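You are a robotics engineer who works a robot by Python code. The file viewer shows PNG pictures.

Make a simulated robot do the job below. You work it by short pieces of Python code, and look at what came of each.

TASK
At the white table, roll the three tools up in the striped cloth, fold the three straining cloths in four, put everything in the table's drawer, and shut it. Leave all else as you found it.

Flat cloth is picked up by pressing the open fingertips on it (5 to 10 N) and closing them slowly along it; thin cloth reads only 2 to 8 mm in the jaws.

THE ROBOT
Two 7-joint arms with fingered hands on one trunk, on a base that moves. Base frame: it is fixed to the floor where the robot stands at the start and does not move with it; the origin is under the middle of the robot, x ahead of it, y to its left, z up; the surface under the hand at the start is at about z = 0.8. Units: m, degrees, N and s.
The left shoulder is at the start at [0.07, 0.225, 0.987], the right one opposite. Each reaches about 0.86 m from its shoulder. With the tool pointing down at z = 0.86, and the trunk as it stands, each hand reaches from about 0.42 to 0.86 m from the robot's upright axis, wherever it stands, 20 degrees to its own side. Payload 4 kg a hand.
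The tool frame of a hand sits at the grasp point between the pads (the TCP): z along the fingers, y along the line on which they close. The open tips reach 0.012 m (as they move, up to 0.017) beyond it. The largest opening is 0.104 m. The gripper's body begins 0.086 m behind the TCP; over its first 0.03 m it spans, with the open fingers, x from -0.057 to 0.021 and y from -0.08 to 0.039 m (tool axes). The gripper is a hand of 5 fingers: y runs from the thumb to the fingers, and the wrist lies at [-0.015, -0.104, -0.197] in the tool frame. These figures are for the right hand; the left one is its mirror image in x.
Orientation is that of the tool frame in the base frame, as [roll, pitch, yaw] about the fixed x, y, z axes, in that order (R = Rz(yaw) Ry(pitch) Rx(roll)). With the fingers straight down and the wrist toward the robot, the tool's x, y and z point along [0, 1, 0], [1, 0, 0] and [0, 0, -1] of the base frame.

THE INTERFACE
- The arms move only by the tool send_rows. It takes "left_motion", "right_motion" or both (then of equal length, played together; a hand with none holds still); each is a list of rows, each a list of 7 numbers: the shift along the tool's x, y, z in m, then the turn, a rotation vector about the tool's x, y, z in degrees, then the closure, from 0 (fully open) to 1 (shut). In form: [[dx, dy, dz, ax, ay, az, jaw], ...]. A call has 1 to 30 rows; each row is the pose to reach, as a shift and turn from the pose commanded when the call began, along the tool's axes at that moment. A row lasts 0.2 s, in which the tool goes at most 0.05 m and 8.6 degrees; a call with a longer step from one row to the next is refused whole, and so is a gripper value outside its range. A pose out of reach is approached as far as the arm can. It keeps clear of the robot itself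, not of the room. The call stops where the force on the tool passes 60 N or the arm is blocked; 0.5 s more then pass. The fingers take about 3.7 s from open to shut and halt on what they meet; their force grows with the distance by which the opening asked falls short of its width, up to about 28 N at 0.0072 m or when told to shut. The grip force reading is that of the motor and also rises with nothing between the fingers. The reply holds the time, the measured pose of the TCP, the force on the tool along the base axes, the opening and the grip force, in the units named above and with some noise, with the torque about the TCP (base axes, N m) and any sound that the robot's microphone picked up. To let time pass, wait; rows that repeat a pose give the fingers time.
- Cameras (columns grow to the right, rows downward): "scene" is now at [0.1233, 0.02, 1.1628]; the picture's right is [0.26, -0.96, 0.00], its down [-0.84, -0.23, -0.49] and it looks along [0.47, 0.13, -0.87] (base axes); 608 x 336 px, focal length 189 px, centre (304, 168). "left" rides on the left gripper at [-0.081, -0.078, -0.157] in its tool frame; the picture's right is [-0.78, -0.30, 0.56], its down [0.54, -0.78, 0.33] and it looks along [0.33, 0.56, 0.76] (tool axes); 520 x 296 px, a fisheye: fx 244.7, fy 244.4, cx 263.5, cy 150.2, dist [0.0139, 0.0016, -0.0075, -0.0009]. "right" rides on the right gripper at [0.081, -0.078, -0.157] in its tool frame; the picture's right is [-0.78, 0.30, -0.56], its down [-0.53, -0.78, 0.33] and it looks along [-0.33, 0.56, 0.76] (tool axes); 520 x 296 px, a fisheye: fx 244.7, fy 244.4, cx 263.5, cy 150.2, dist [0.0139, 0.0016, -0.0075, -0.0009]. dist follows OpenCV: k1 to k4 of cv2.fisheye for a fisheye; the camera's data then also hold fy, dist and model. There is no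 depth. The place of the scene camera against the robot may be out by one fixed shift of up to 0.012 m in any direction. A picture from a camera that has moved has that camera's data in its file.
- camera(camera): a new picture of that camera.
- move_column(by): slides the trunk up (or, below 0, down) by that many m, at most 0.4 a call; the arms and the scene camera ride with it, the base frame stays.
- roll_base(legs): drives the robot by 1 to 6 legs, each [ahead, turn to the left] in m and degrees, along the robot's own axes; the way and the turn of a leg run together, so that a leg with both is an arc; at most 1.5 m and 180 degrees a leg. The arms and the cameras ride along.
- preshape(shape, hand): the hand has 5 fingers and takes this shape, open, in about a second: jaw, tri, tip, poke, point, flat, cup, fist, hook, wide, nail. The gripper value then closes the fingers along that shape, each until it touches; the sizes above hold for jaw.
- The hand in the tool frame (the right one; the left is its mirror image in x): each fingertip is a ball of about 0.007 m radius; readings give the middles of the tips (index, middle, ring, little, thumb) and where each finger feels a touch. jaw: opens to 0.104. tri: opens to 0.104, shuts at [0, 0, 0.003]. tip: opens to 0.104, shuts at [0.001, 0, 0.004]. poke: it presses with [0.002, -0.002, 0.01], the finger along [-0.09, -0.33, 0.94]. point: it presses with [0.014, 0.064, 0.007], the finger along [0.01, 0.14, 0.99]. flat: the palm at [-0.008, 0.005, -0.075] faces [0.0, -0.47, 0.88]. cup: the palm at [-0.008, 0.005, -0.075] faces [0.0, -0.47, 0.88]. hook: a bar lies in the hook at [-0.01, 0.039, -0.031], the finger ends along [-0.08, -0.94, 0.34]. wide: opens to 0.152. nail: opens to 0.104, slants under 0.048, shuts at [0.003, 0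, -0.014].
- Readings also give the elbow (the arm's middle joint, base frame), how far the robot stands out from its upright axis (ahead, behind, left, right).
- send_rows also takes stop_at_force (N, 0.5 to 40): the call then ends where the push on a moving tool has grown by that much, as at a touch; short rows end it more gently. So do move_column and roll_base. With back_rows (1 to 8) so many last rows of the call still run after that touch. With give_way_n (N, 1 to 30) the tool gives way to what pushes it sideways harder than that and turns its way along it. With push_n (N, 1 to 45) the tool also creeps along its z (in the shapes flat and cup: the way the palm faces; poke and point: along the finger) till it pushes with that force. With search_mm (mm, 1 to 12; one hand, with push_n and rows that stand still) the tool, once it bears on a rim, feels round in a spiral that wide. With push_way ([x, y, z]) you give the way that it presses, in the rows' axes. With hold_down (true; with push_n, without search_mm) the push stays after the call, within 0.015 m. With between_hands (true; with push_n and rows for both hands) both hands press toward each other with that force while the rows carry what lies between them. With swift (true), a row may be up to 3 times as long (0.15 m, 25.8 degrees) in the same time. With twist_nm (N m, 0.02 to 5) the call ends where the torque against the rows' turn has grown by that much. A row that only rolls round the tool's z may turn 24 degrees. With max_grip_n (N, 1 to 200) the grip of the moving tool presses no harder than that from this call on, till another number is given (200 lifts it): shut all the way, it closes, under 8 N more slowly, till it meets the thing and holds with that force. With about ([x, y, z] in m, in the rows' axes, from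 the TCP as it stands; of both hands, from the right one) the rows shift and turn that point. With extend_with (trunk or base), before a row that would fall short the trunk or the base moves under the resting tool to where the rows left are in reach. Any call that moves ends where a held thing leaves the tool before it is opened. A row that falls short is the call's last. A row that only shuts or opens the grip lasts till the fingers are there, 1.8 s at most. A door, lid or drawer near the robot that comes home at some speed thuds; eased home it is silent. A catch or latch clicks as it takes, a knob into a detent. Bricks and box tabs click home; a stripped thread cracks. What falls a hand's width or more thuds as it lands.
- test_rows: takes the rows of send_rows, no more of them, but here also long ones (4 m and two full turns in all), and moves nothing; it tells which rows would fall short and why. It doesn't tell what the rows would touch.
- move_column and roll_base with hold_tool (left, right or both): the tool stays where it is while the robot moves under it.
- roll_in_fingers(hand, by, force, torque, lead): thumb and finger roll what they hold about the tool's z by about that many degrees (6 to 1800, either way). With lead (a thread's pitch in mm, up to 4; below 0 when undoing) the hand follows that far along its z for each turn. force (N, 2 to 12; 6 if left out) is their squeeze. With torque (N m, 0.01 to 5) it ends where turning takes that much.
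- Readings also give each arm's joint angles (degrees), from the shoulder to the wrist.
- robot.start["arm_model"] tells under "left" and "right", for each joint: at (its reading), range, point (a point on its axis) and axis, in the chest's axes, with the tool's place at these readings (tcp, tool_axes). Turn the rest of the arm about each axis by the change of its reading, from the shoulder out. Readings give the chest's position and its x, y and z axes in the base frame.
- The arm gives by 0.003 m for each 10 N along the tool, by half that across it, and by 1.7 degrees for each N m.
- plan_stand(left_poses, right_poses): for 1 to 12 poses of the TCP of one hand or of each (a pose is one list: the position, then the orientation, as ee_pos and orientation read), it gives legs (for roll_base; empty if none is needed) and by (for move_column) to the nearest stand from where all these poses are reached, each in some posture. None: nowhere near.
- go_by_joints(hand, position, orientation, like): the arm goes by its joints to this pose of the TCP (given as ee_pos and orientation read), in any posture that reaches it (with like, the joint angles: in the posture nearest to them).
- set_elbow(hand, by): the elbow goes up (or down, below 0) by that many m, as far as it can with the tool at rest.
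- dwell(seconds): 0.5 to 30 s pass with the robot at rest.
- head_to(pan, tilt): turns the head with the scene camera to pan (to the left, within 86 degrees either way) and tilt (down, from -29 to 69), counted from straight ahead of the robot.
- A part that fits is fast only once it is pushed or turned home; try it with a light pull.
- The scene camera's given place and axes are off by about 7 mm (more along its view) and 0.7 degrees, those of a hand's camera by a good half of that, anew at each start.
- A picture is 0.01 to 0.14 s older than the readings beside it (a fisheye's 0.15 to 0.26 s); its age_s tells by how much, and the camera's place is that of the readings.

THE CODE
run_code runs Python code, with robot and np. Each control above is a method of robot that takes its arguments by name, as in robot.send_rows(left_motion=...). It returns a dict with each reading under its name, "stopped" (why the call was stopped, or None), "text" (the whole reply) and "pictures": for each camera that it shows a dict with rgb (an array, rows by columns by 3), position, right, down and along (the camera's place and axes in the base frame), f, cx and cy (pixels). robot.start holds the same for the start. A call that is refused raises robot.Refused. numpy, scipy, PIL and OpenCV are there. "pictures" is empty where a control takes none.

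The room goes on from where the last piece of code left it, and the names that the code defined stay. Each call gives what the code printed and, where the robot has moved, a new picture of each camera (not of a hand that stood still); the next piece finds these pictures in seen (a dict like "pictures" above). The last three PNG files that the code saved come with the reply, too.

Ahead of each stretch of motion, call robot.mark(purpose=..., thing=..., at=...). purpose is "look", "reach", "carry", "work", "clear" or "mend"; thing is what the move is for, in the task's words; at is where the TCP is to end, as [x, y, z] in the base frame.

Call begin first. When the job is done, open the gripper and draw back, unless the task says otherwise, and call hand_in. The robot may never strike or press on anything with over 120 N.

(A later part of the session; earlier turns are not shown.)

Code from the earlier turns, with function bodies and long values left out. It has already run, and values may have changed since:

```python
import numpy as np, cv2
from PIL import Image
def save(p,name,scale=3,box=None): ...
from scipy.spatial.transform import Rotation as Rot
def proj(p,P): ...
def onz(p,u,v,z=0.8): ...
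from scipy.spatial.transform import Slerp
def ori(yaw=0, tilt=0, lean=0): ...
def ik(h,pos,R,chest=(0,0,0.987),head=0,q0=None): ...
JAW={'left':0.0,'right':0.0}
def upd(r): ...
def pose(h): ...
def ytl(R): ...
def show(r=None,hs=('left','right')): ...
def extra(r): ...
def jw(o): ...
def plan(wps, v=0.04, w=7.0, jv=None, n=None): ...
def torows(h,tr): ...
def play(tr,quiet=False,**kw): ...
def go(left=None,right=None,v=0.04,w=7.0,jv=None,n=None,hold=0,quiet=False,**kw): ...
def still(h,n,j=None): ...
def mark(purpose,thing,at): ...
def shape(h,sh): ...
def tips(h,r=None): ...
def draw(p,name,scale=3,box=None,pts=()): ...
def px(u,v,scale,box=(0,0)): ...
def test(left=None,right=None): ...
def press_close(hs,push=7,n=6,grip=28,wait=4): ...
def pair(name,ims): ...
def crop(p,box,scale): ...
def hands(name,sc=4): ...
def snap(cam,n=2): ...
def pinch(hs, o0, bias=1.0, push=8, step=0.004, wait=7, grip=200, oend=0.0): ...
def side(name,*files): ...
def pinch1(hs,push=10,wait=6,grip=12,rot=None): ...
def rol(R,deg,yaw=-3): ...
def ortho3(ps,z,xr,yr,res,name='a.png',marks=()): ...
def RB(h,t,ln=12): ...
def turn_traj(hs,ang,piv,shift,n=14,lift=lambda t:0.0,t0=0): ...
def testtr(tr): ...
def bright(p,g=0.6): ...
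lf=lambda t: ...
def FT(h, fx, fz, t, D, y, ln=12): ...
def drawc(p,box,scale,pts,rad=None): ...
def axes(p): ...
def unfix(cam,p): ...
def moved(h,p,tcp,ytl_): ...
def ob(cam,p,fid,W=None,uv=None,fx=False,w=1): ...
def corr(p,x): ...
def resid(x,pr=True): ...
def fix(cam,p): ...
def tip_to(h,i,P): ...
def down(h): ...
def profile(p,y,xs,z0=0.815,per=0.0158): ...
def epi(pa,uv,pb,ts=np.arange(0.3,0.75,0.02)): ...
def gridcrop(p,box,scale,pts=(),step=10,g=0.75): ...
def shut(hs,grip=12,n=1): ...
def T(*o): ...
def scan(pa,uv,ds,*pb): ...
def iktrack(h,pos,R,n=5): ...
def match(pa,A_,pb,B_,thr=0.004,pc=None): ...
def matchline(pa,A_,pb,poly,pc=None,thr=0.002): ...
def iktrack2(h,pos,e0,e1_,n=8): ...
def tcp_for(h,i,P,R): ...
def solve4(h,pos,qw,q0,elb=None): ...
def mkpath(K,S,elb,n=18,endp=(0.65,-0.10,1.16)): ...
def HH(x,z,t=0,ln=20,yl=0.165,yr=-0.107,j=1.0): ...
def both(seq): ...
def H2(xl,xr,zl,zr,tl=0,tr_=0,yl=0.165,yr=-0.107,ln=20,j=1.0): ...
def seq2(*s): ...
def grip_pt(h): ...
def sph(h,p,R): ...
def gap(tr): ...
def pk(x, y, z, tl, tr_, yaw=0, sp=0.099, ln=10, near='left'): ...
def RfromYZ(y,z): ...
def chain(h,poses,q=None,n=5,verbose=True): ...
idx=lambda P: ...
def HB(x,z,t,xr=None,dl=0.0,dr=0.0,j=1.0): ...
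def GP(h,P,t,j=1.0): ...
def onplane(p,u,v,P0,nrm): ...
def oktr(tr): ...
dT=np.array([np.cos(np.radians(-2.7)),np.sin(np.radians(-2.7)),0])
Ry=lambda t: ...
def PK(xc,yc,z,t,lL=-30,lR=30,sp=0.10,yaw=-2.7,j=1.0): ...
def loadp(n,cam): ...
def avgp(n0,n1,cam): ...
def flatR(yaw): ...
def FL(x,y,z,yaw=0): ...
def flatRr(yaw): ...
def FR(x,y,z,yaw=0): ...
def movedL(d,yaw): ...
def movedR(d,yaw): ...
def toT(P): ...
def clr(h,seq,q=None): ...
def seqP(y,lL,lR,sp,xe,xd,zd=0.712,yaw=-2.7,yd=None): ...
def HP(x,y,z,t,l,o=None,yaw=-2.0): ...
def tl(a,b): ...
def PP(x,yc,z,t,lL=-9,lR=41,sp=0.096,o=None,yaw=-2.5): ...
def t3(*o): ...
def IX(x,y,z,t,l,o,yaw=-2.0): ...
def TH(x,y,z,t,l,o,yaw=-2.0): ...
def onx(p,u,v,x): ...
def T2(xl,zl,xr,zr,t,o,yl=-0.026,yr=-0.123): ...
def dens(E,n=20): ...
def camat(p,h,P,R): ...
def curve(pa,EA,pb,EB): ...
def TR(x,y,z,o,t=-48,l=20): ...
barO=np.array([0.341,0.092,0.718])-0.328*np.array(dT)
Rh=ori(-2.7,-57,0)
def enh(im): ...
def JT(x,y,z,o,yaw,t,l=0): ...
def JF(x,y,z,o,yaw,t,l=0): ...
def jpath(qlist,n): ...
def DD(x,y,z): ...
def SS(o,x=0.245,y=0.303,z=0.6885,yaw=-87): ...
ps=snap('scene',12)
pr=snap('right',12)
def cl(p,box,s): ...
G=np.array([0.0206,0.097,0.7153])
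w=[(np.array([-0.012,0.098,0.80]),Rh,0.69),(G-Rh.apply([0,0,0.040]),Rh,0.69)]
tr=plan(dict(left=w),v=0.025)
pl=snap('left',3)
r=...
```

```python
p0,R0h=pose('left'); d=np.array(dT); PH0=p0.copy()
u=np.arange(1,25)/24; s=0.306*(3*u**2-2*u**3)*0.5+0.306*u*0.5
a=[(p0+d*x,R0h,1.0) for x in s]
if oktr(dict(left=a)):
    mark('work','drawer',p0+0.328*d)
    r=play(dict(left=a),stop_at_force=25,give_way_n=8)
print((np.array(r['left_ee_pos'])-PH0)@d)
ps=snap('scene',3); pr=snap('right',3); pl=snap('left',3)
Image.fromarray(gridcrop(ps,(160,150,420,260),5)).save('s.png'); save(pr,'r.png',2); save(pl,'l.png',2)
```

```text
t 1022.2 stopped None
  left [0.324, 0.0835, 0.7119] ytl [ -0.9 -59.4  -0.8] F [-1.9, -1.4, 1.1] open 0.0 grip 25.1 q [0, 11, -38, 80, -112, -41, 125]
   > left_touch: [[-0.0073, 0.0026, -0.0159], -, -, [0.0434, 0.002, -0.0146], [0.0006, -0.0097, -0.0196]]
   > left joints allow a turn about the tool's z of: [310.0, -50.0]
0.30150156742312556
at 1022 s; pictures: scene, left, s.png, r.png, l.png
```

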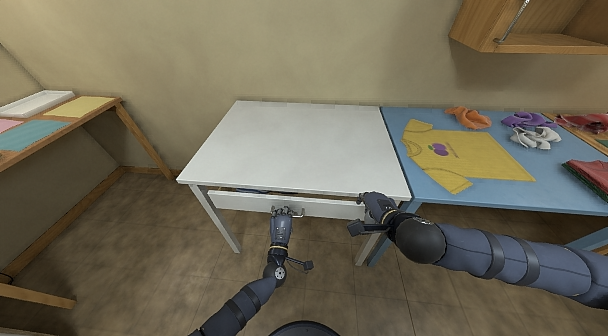

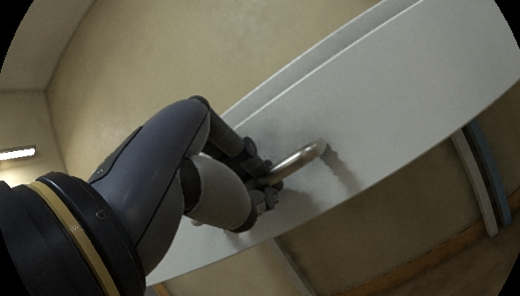

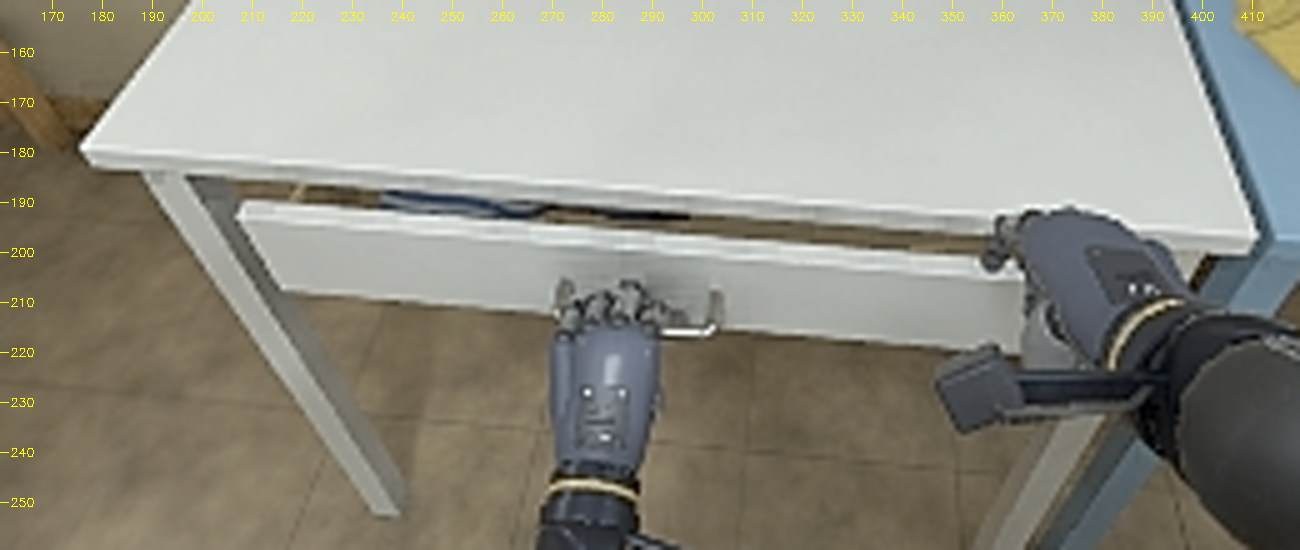

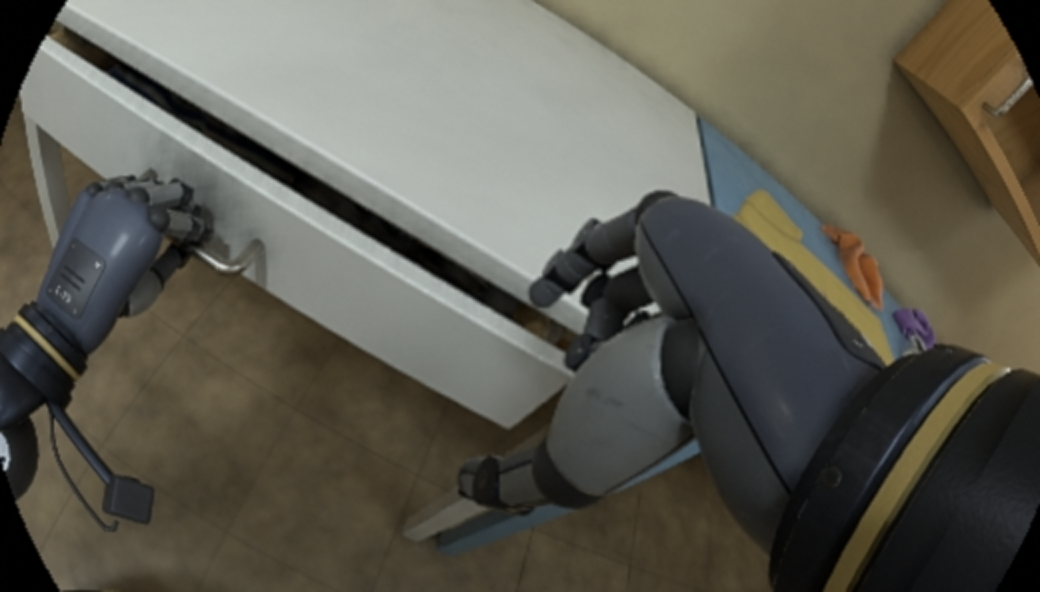

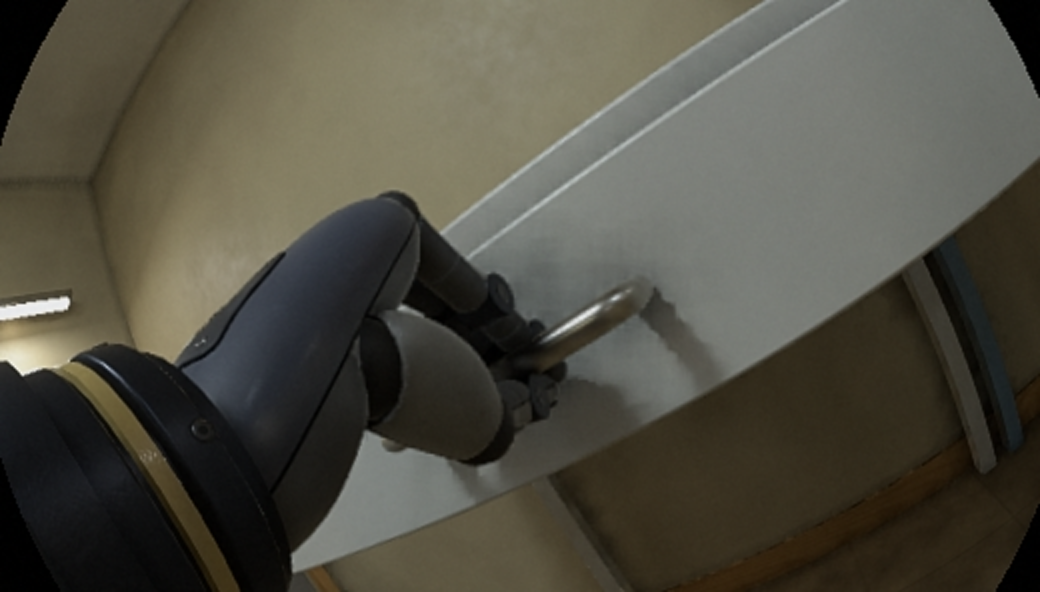

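```python
p0,R0h=pose('left')
a=[(p0+d*x,R0h,1.0) for x in np.r_[np.arange(0.004,0.025,0.004),np.arange(0.026,0.06,0.002)]]
r=play(dict(left=a),stop_at_force=15)
print((np.array(r['left_ee_pos'])-PH0)@d, [l for l in r['text'].split('\n') if 'sound' in l.lower() or 'hear' in l.lower()])
ps=snap('scene',3); pr=snap('right',3); pl=snap('left',3)
Image.fromarray(gridcrop(ps,(160,150,420,260),5)).save('s.png'); save(pr,'r.png',2); save(pl,'l.png',2)
```

```text
t 1027.0 stopped stopped in row 21 (left hand): the force on the tool changed by as much as was asked; the commanded pose now lies on the row's line, as far along as the tool got
  left [0.3682, 0.0815, 0.7075] ytl [ -1.  -59.5  -0.6] F [-1.2, 1.5, 1.7] open 0.0 grip 25.3 q [7, 9, -39, 71, -112, -41, 128]
   > left_touch: [-, -, -, -, [0.0006, -0.008, -0.0241]]
   > left joints allow a turn about the tool's z of: [310.0, -40.0]
   > heard: thud
   > stopped in row 21 (left hand): the force on the tool changed by as much as was asked; the commanded pose now lies on the row's line, as far along as the tool got
0.34574671279786395 ['heard: thud']
at 1027 s; pictures: scene, left, s.png, r.png, l.png
```

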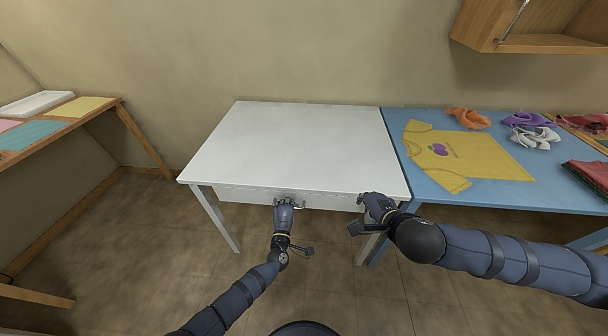

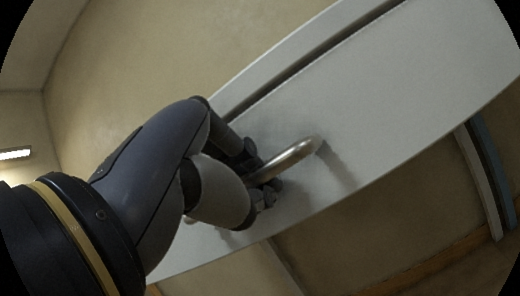

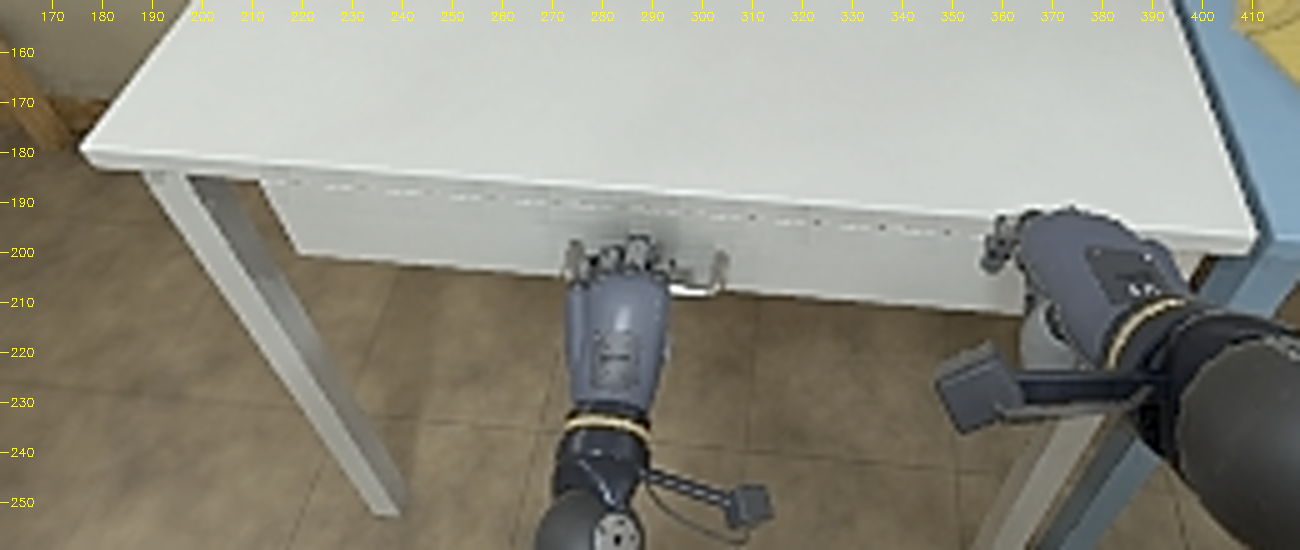

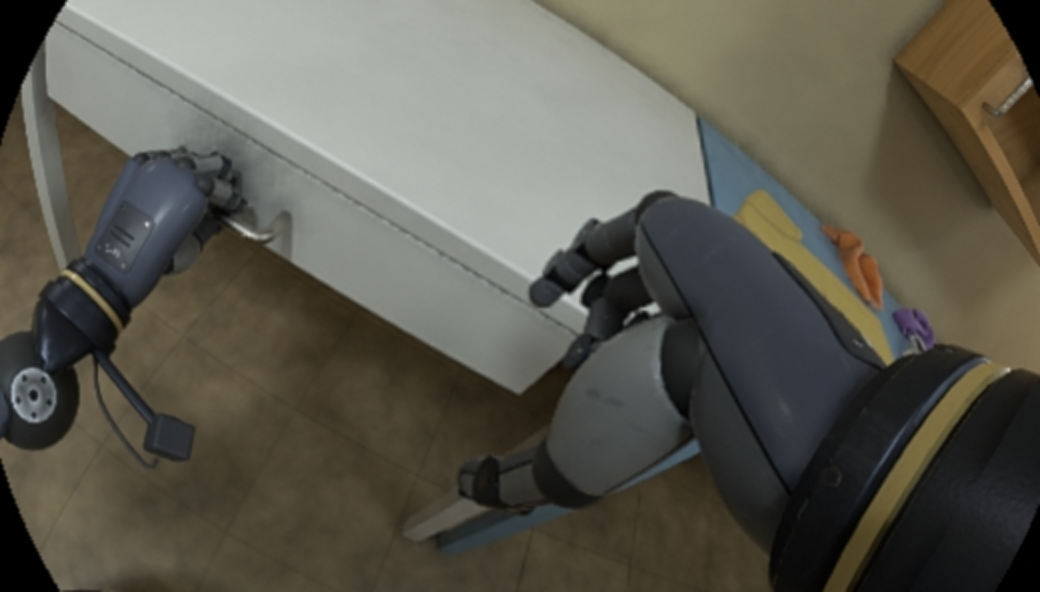

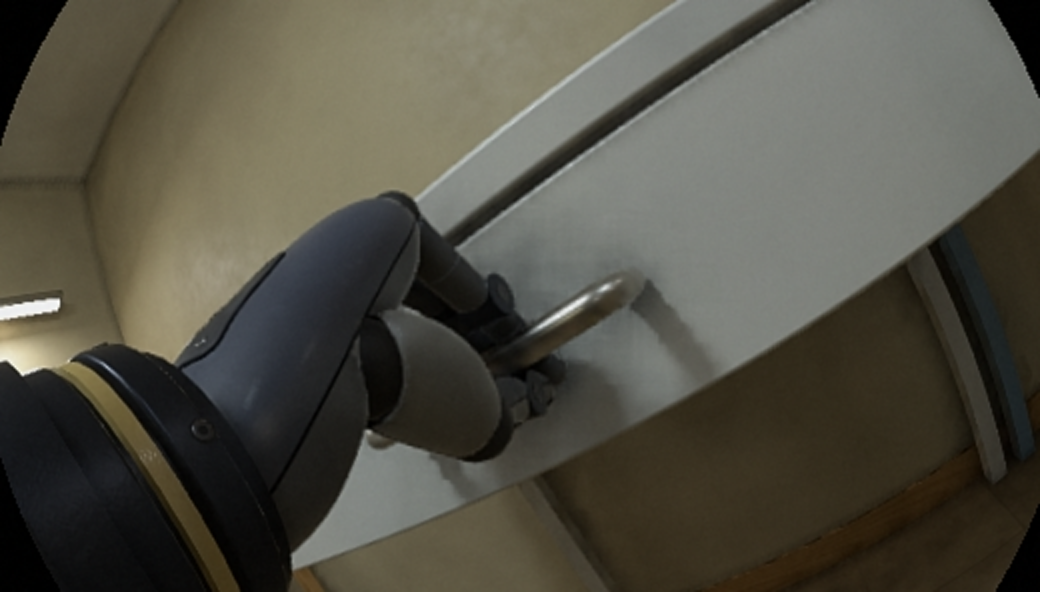

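```python
p0,R0h=pose('left'); tz=R0h.apply([0,0,1])
mark('clear','drawer',[0.22,0.13,0.79])
a=[(p0-tz*b,R0h,jw(o)) for b,o in [(0.001,0.008),(0.002,0.014),(0.004,0.02),(0.006,0.026),(0.008,0.032),(0.010,0.038),(0.012,0.04),(0.015,0.042),(0.02,0.044),(0.028,0.047),(0.04,0.052),(0.055,0.058)]]
pe=p0-tz*0.055; tgt=np.array([0.22,0.13,0.79]); sl=Slerp([0,1],Rot.concatenate([R0h,ori(-2.7,-55,0)]))
for f in (0.15,0.32,0.5,0.67,0.82,0.93,1.0,1.0): a.append((pe+(tgt-pe)*f,sl(f),jw(0.058+0.046*f)))
if oktr(dict(left=a)): r=play(dict(left=a))
ps=snap('scene',6); pr=snap('right',4); pl=snap('left',4)
save(ps,'s.png',2); save(pr,'r.png',2); save(pl,'l.png',2)
```

```text
t 1031.7 stopped None
  left [0.2219, 0.1299, 0.792] ytl [ -2.4 -54.8  -0.3] F [3.1, 0.2, 0.3] open 0.1 grip 0.1 q [-23, 20, -29, 116, -95, -32, 100]
   > left joints allow a turn about the tool's z of: [280.0, -60.0]
at 1032 s; pictures: scene, left, s.png, r.png, l.png
```

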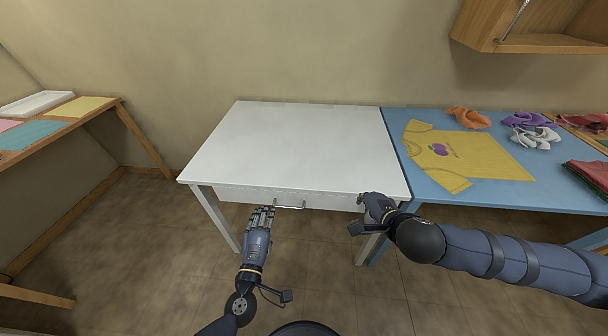

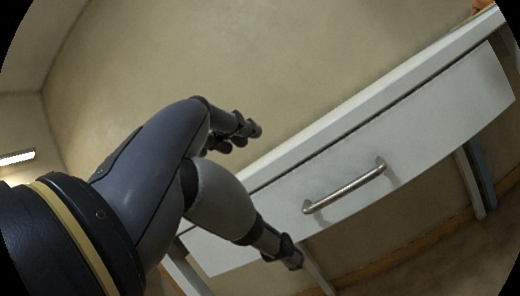

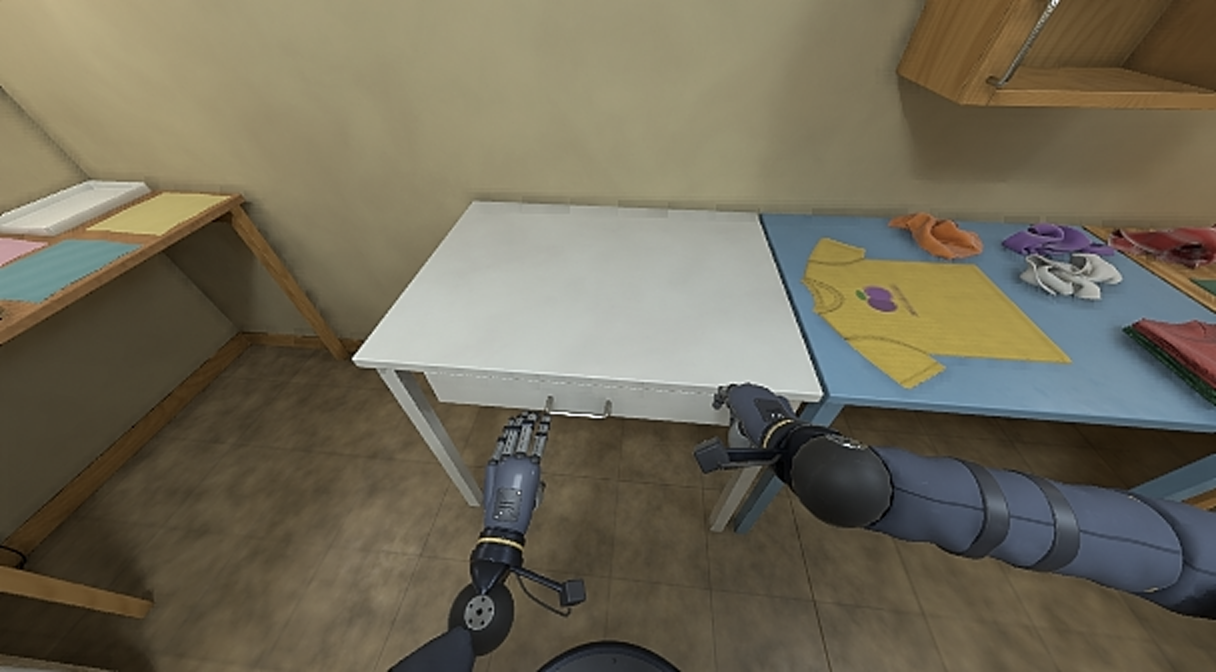

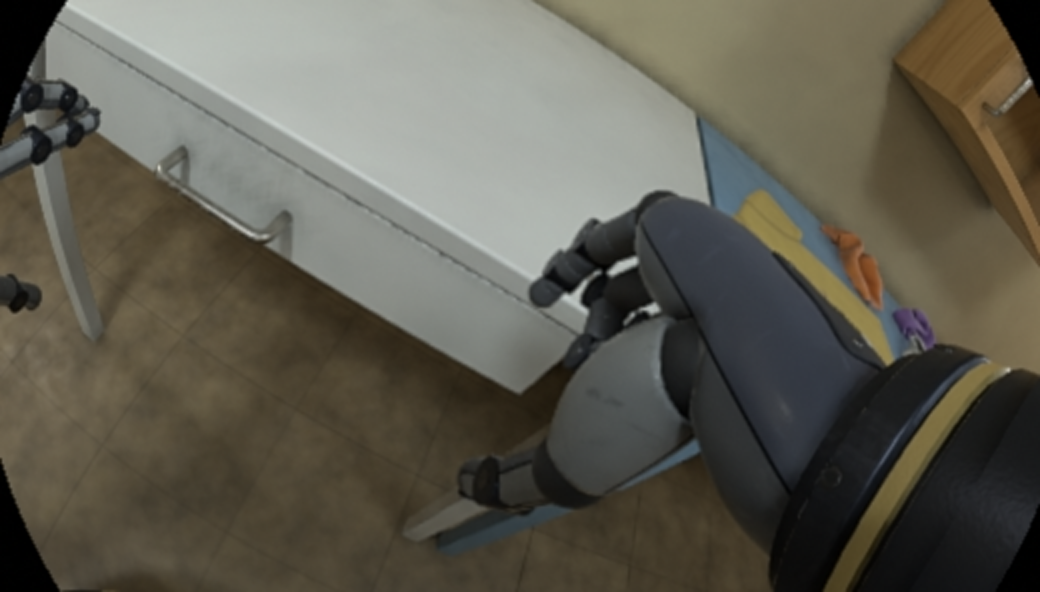

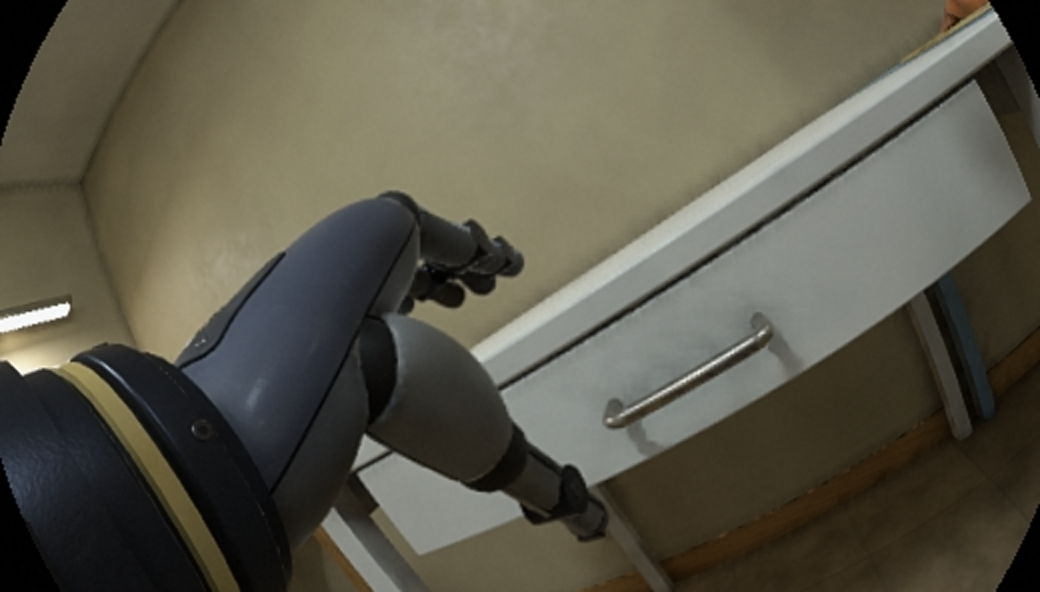

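```python
print(t3((pr,143,108),(pl,380,161)),t3((pr,91,76),(pl,307,203)))
print(t3((pr,130,119),(pl,383,169)),t3((pr,80,86),(pl,308,211)))
for P in ([0.341,0.092,0.718],[0.336,0.092,0.718]): print(np.round(proj(pr,np.array(P)),1),np.round(proj(ps,np.array(P)),1))
Image.fromarray(gridcrop(pr,(60,55,170,140),9,pts=[proj(pr,np.array([0.341,0.092,0.718])+np.array([0.047,1,0])*k) for k in (-0.04,0,0.04)])).save('r.png')
```

```text
(array([0.376, 0.032, 0.718]), array([0., 0.])) (array([0.379, 0.153, 0.719]), array([0.001, 0.001]))
(array([0.344, 0.037, 0.716]), array([0., 0.])) (array([0.348, 0.15 , 0.718]), array([0., 0.]))
[102.5 103.7] [287.6 207.6]
[100.6 105.5] [287.4 208.6]
Traceback (most recent call last):
  File "code380", line 4, in <module>
    Image.fromarray(gridcrop(pr,(60,55,170,140),9,pts=[proj(pr,np.array([0.341,0.092,0.718])+np.array([0.047,1,0])*k) for k in (-0.04,0,0.04)])).save('r.png')
                    ~~~~~~~~^^^^^^^^^^^^^^^^^^^^^^^^^^^^^^^^^^^^^^^^^^^^^^^^^^^^^^^^^^^^^^^^^^^^^^^^^^^^^^^^^^^^^^^^^^^^^^^^^^^^^^^^^^^^^^^^^^^
  File "code87", line 5, in gridcrop
    im=drawc(bright(p,g),box,scale,pts)
  File "code58", line 5, in drawc
    u,v=proj(p,P); rr=4 if rad is None else int(rad[i]/np.linalg.norm(P-p['position'])*p['f']*scale)
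        ~~~~^^^^^
  File "code2", line 4, in proj
    P=np.asarray(P,float); d=P-p['position']
                             ~^~~~~~~~~~~~~~
ValueError: operands could not be broadcast together with shapes (2,) (3,)
at 1032 s; pictures: none, as the robot has not moved
```

Request:
hand_in()

```text
Handed in.
```

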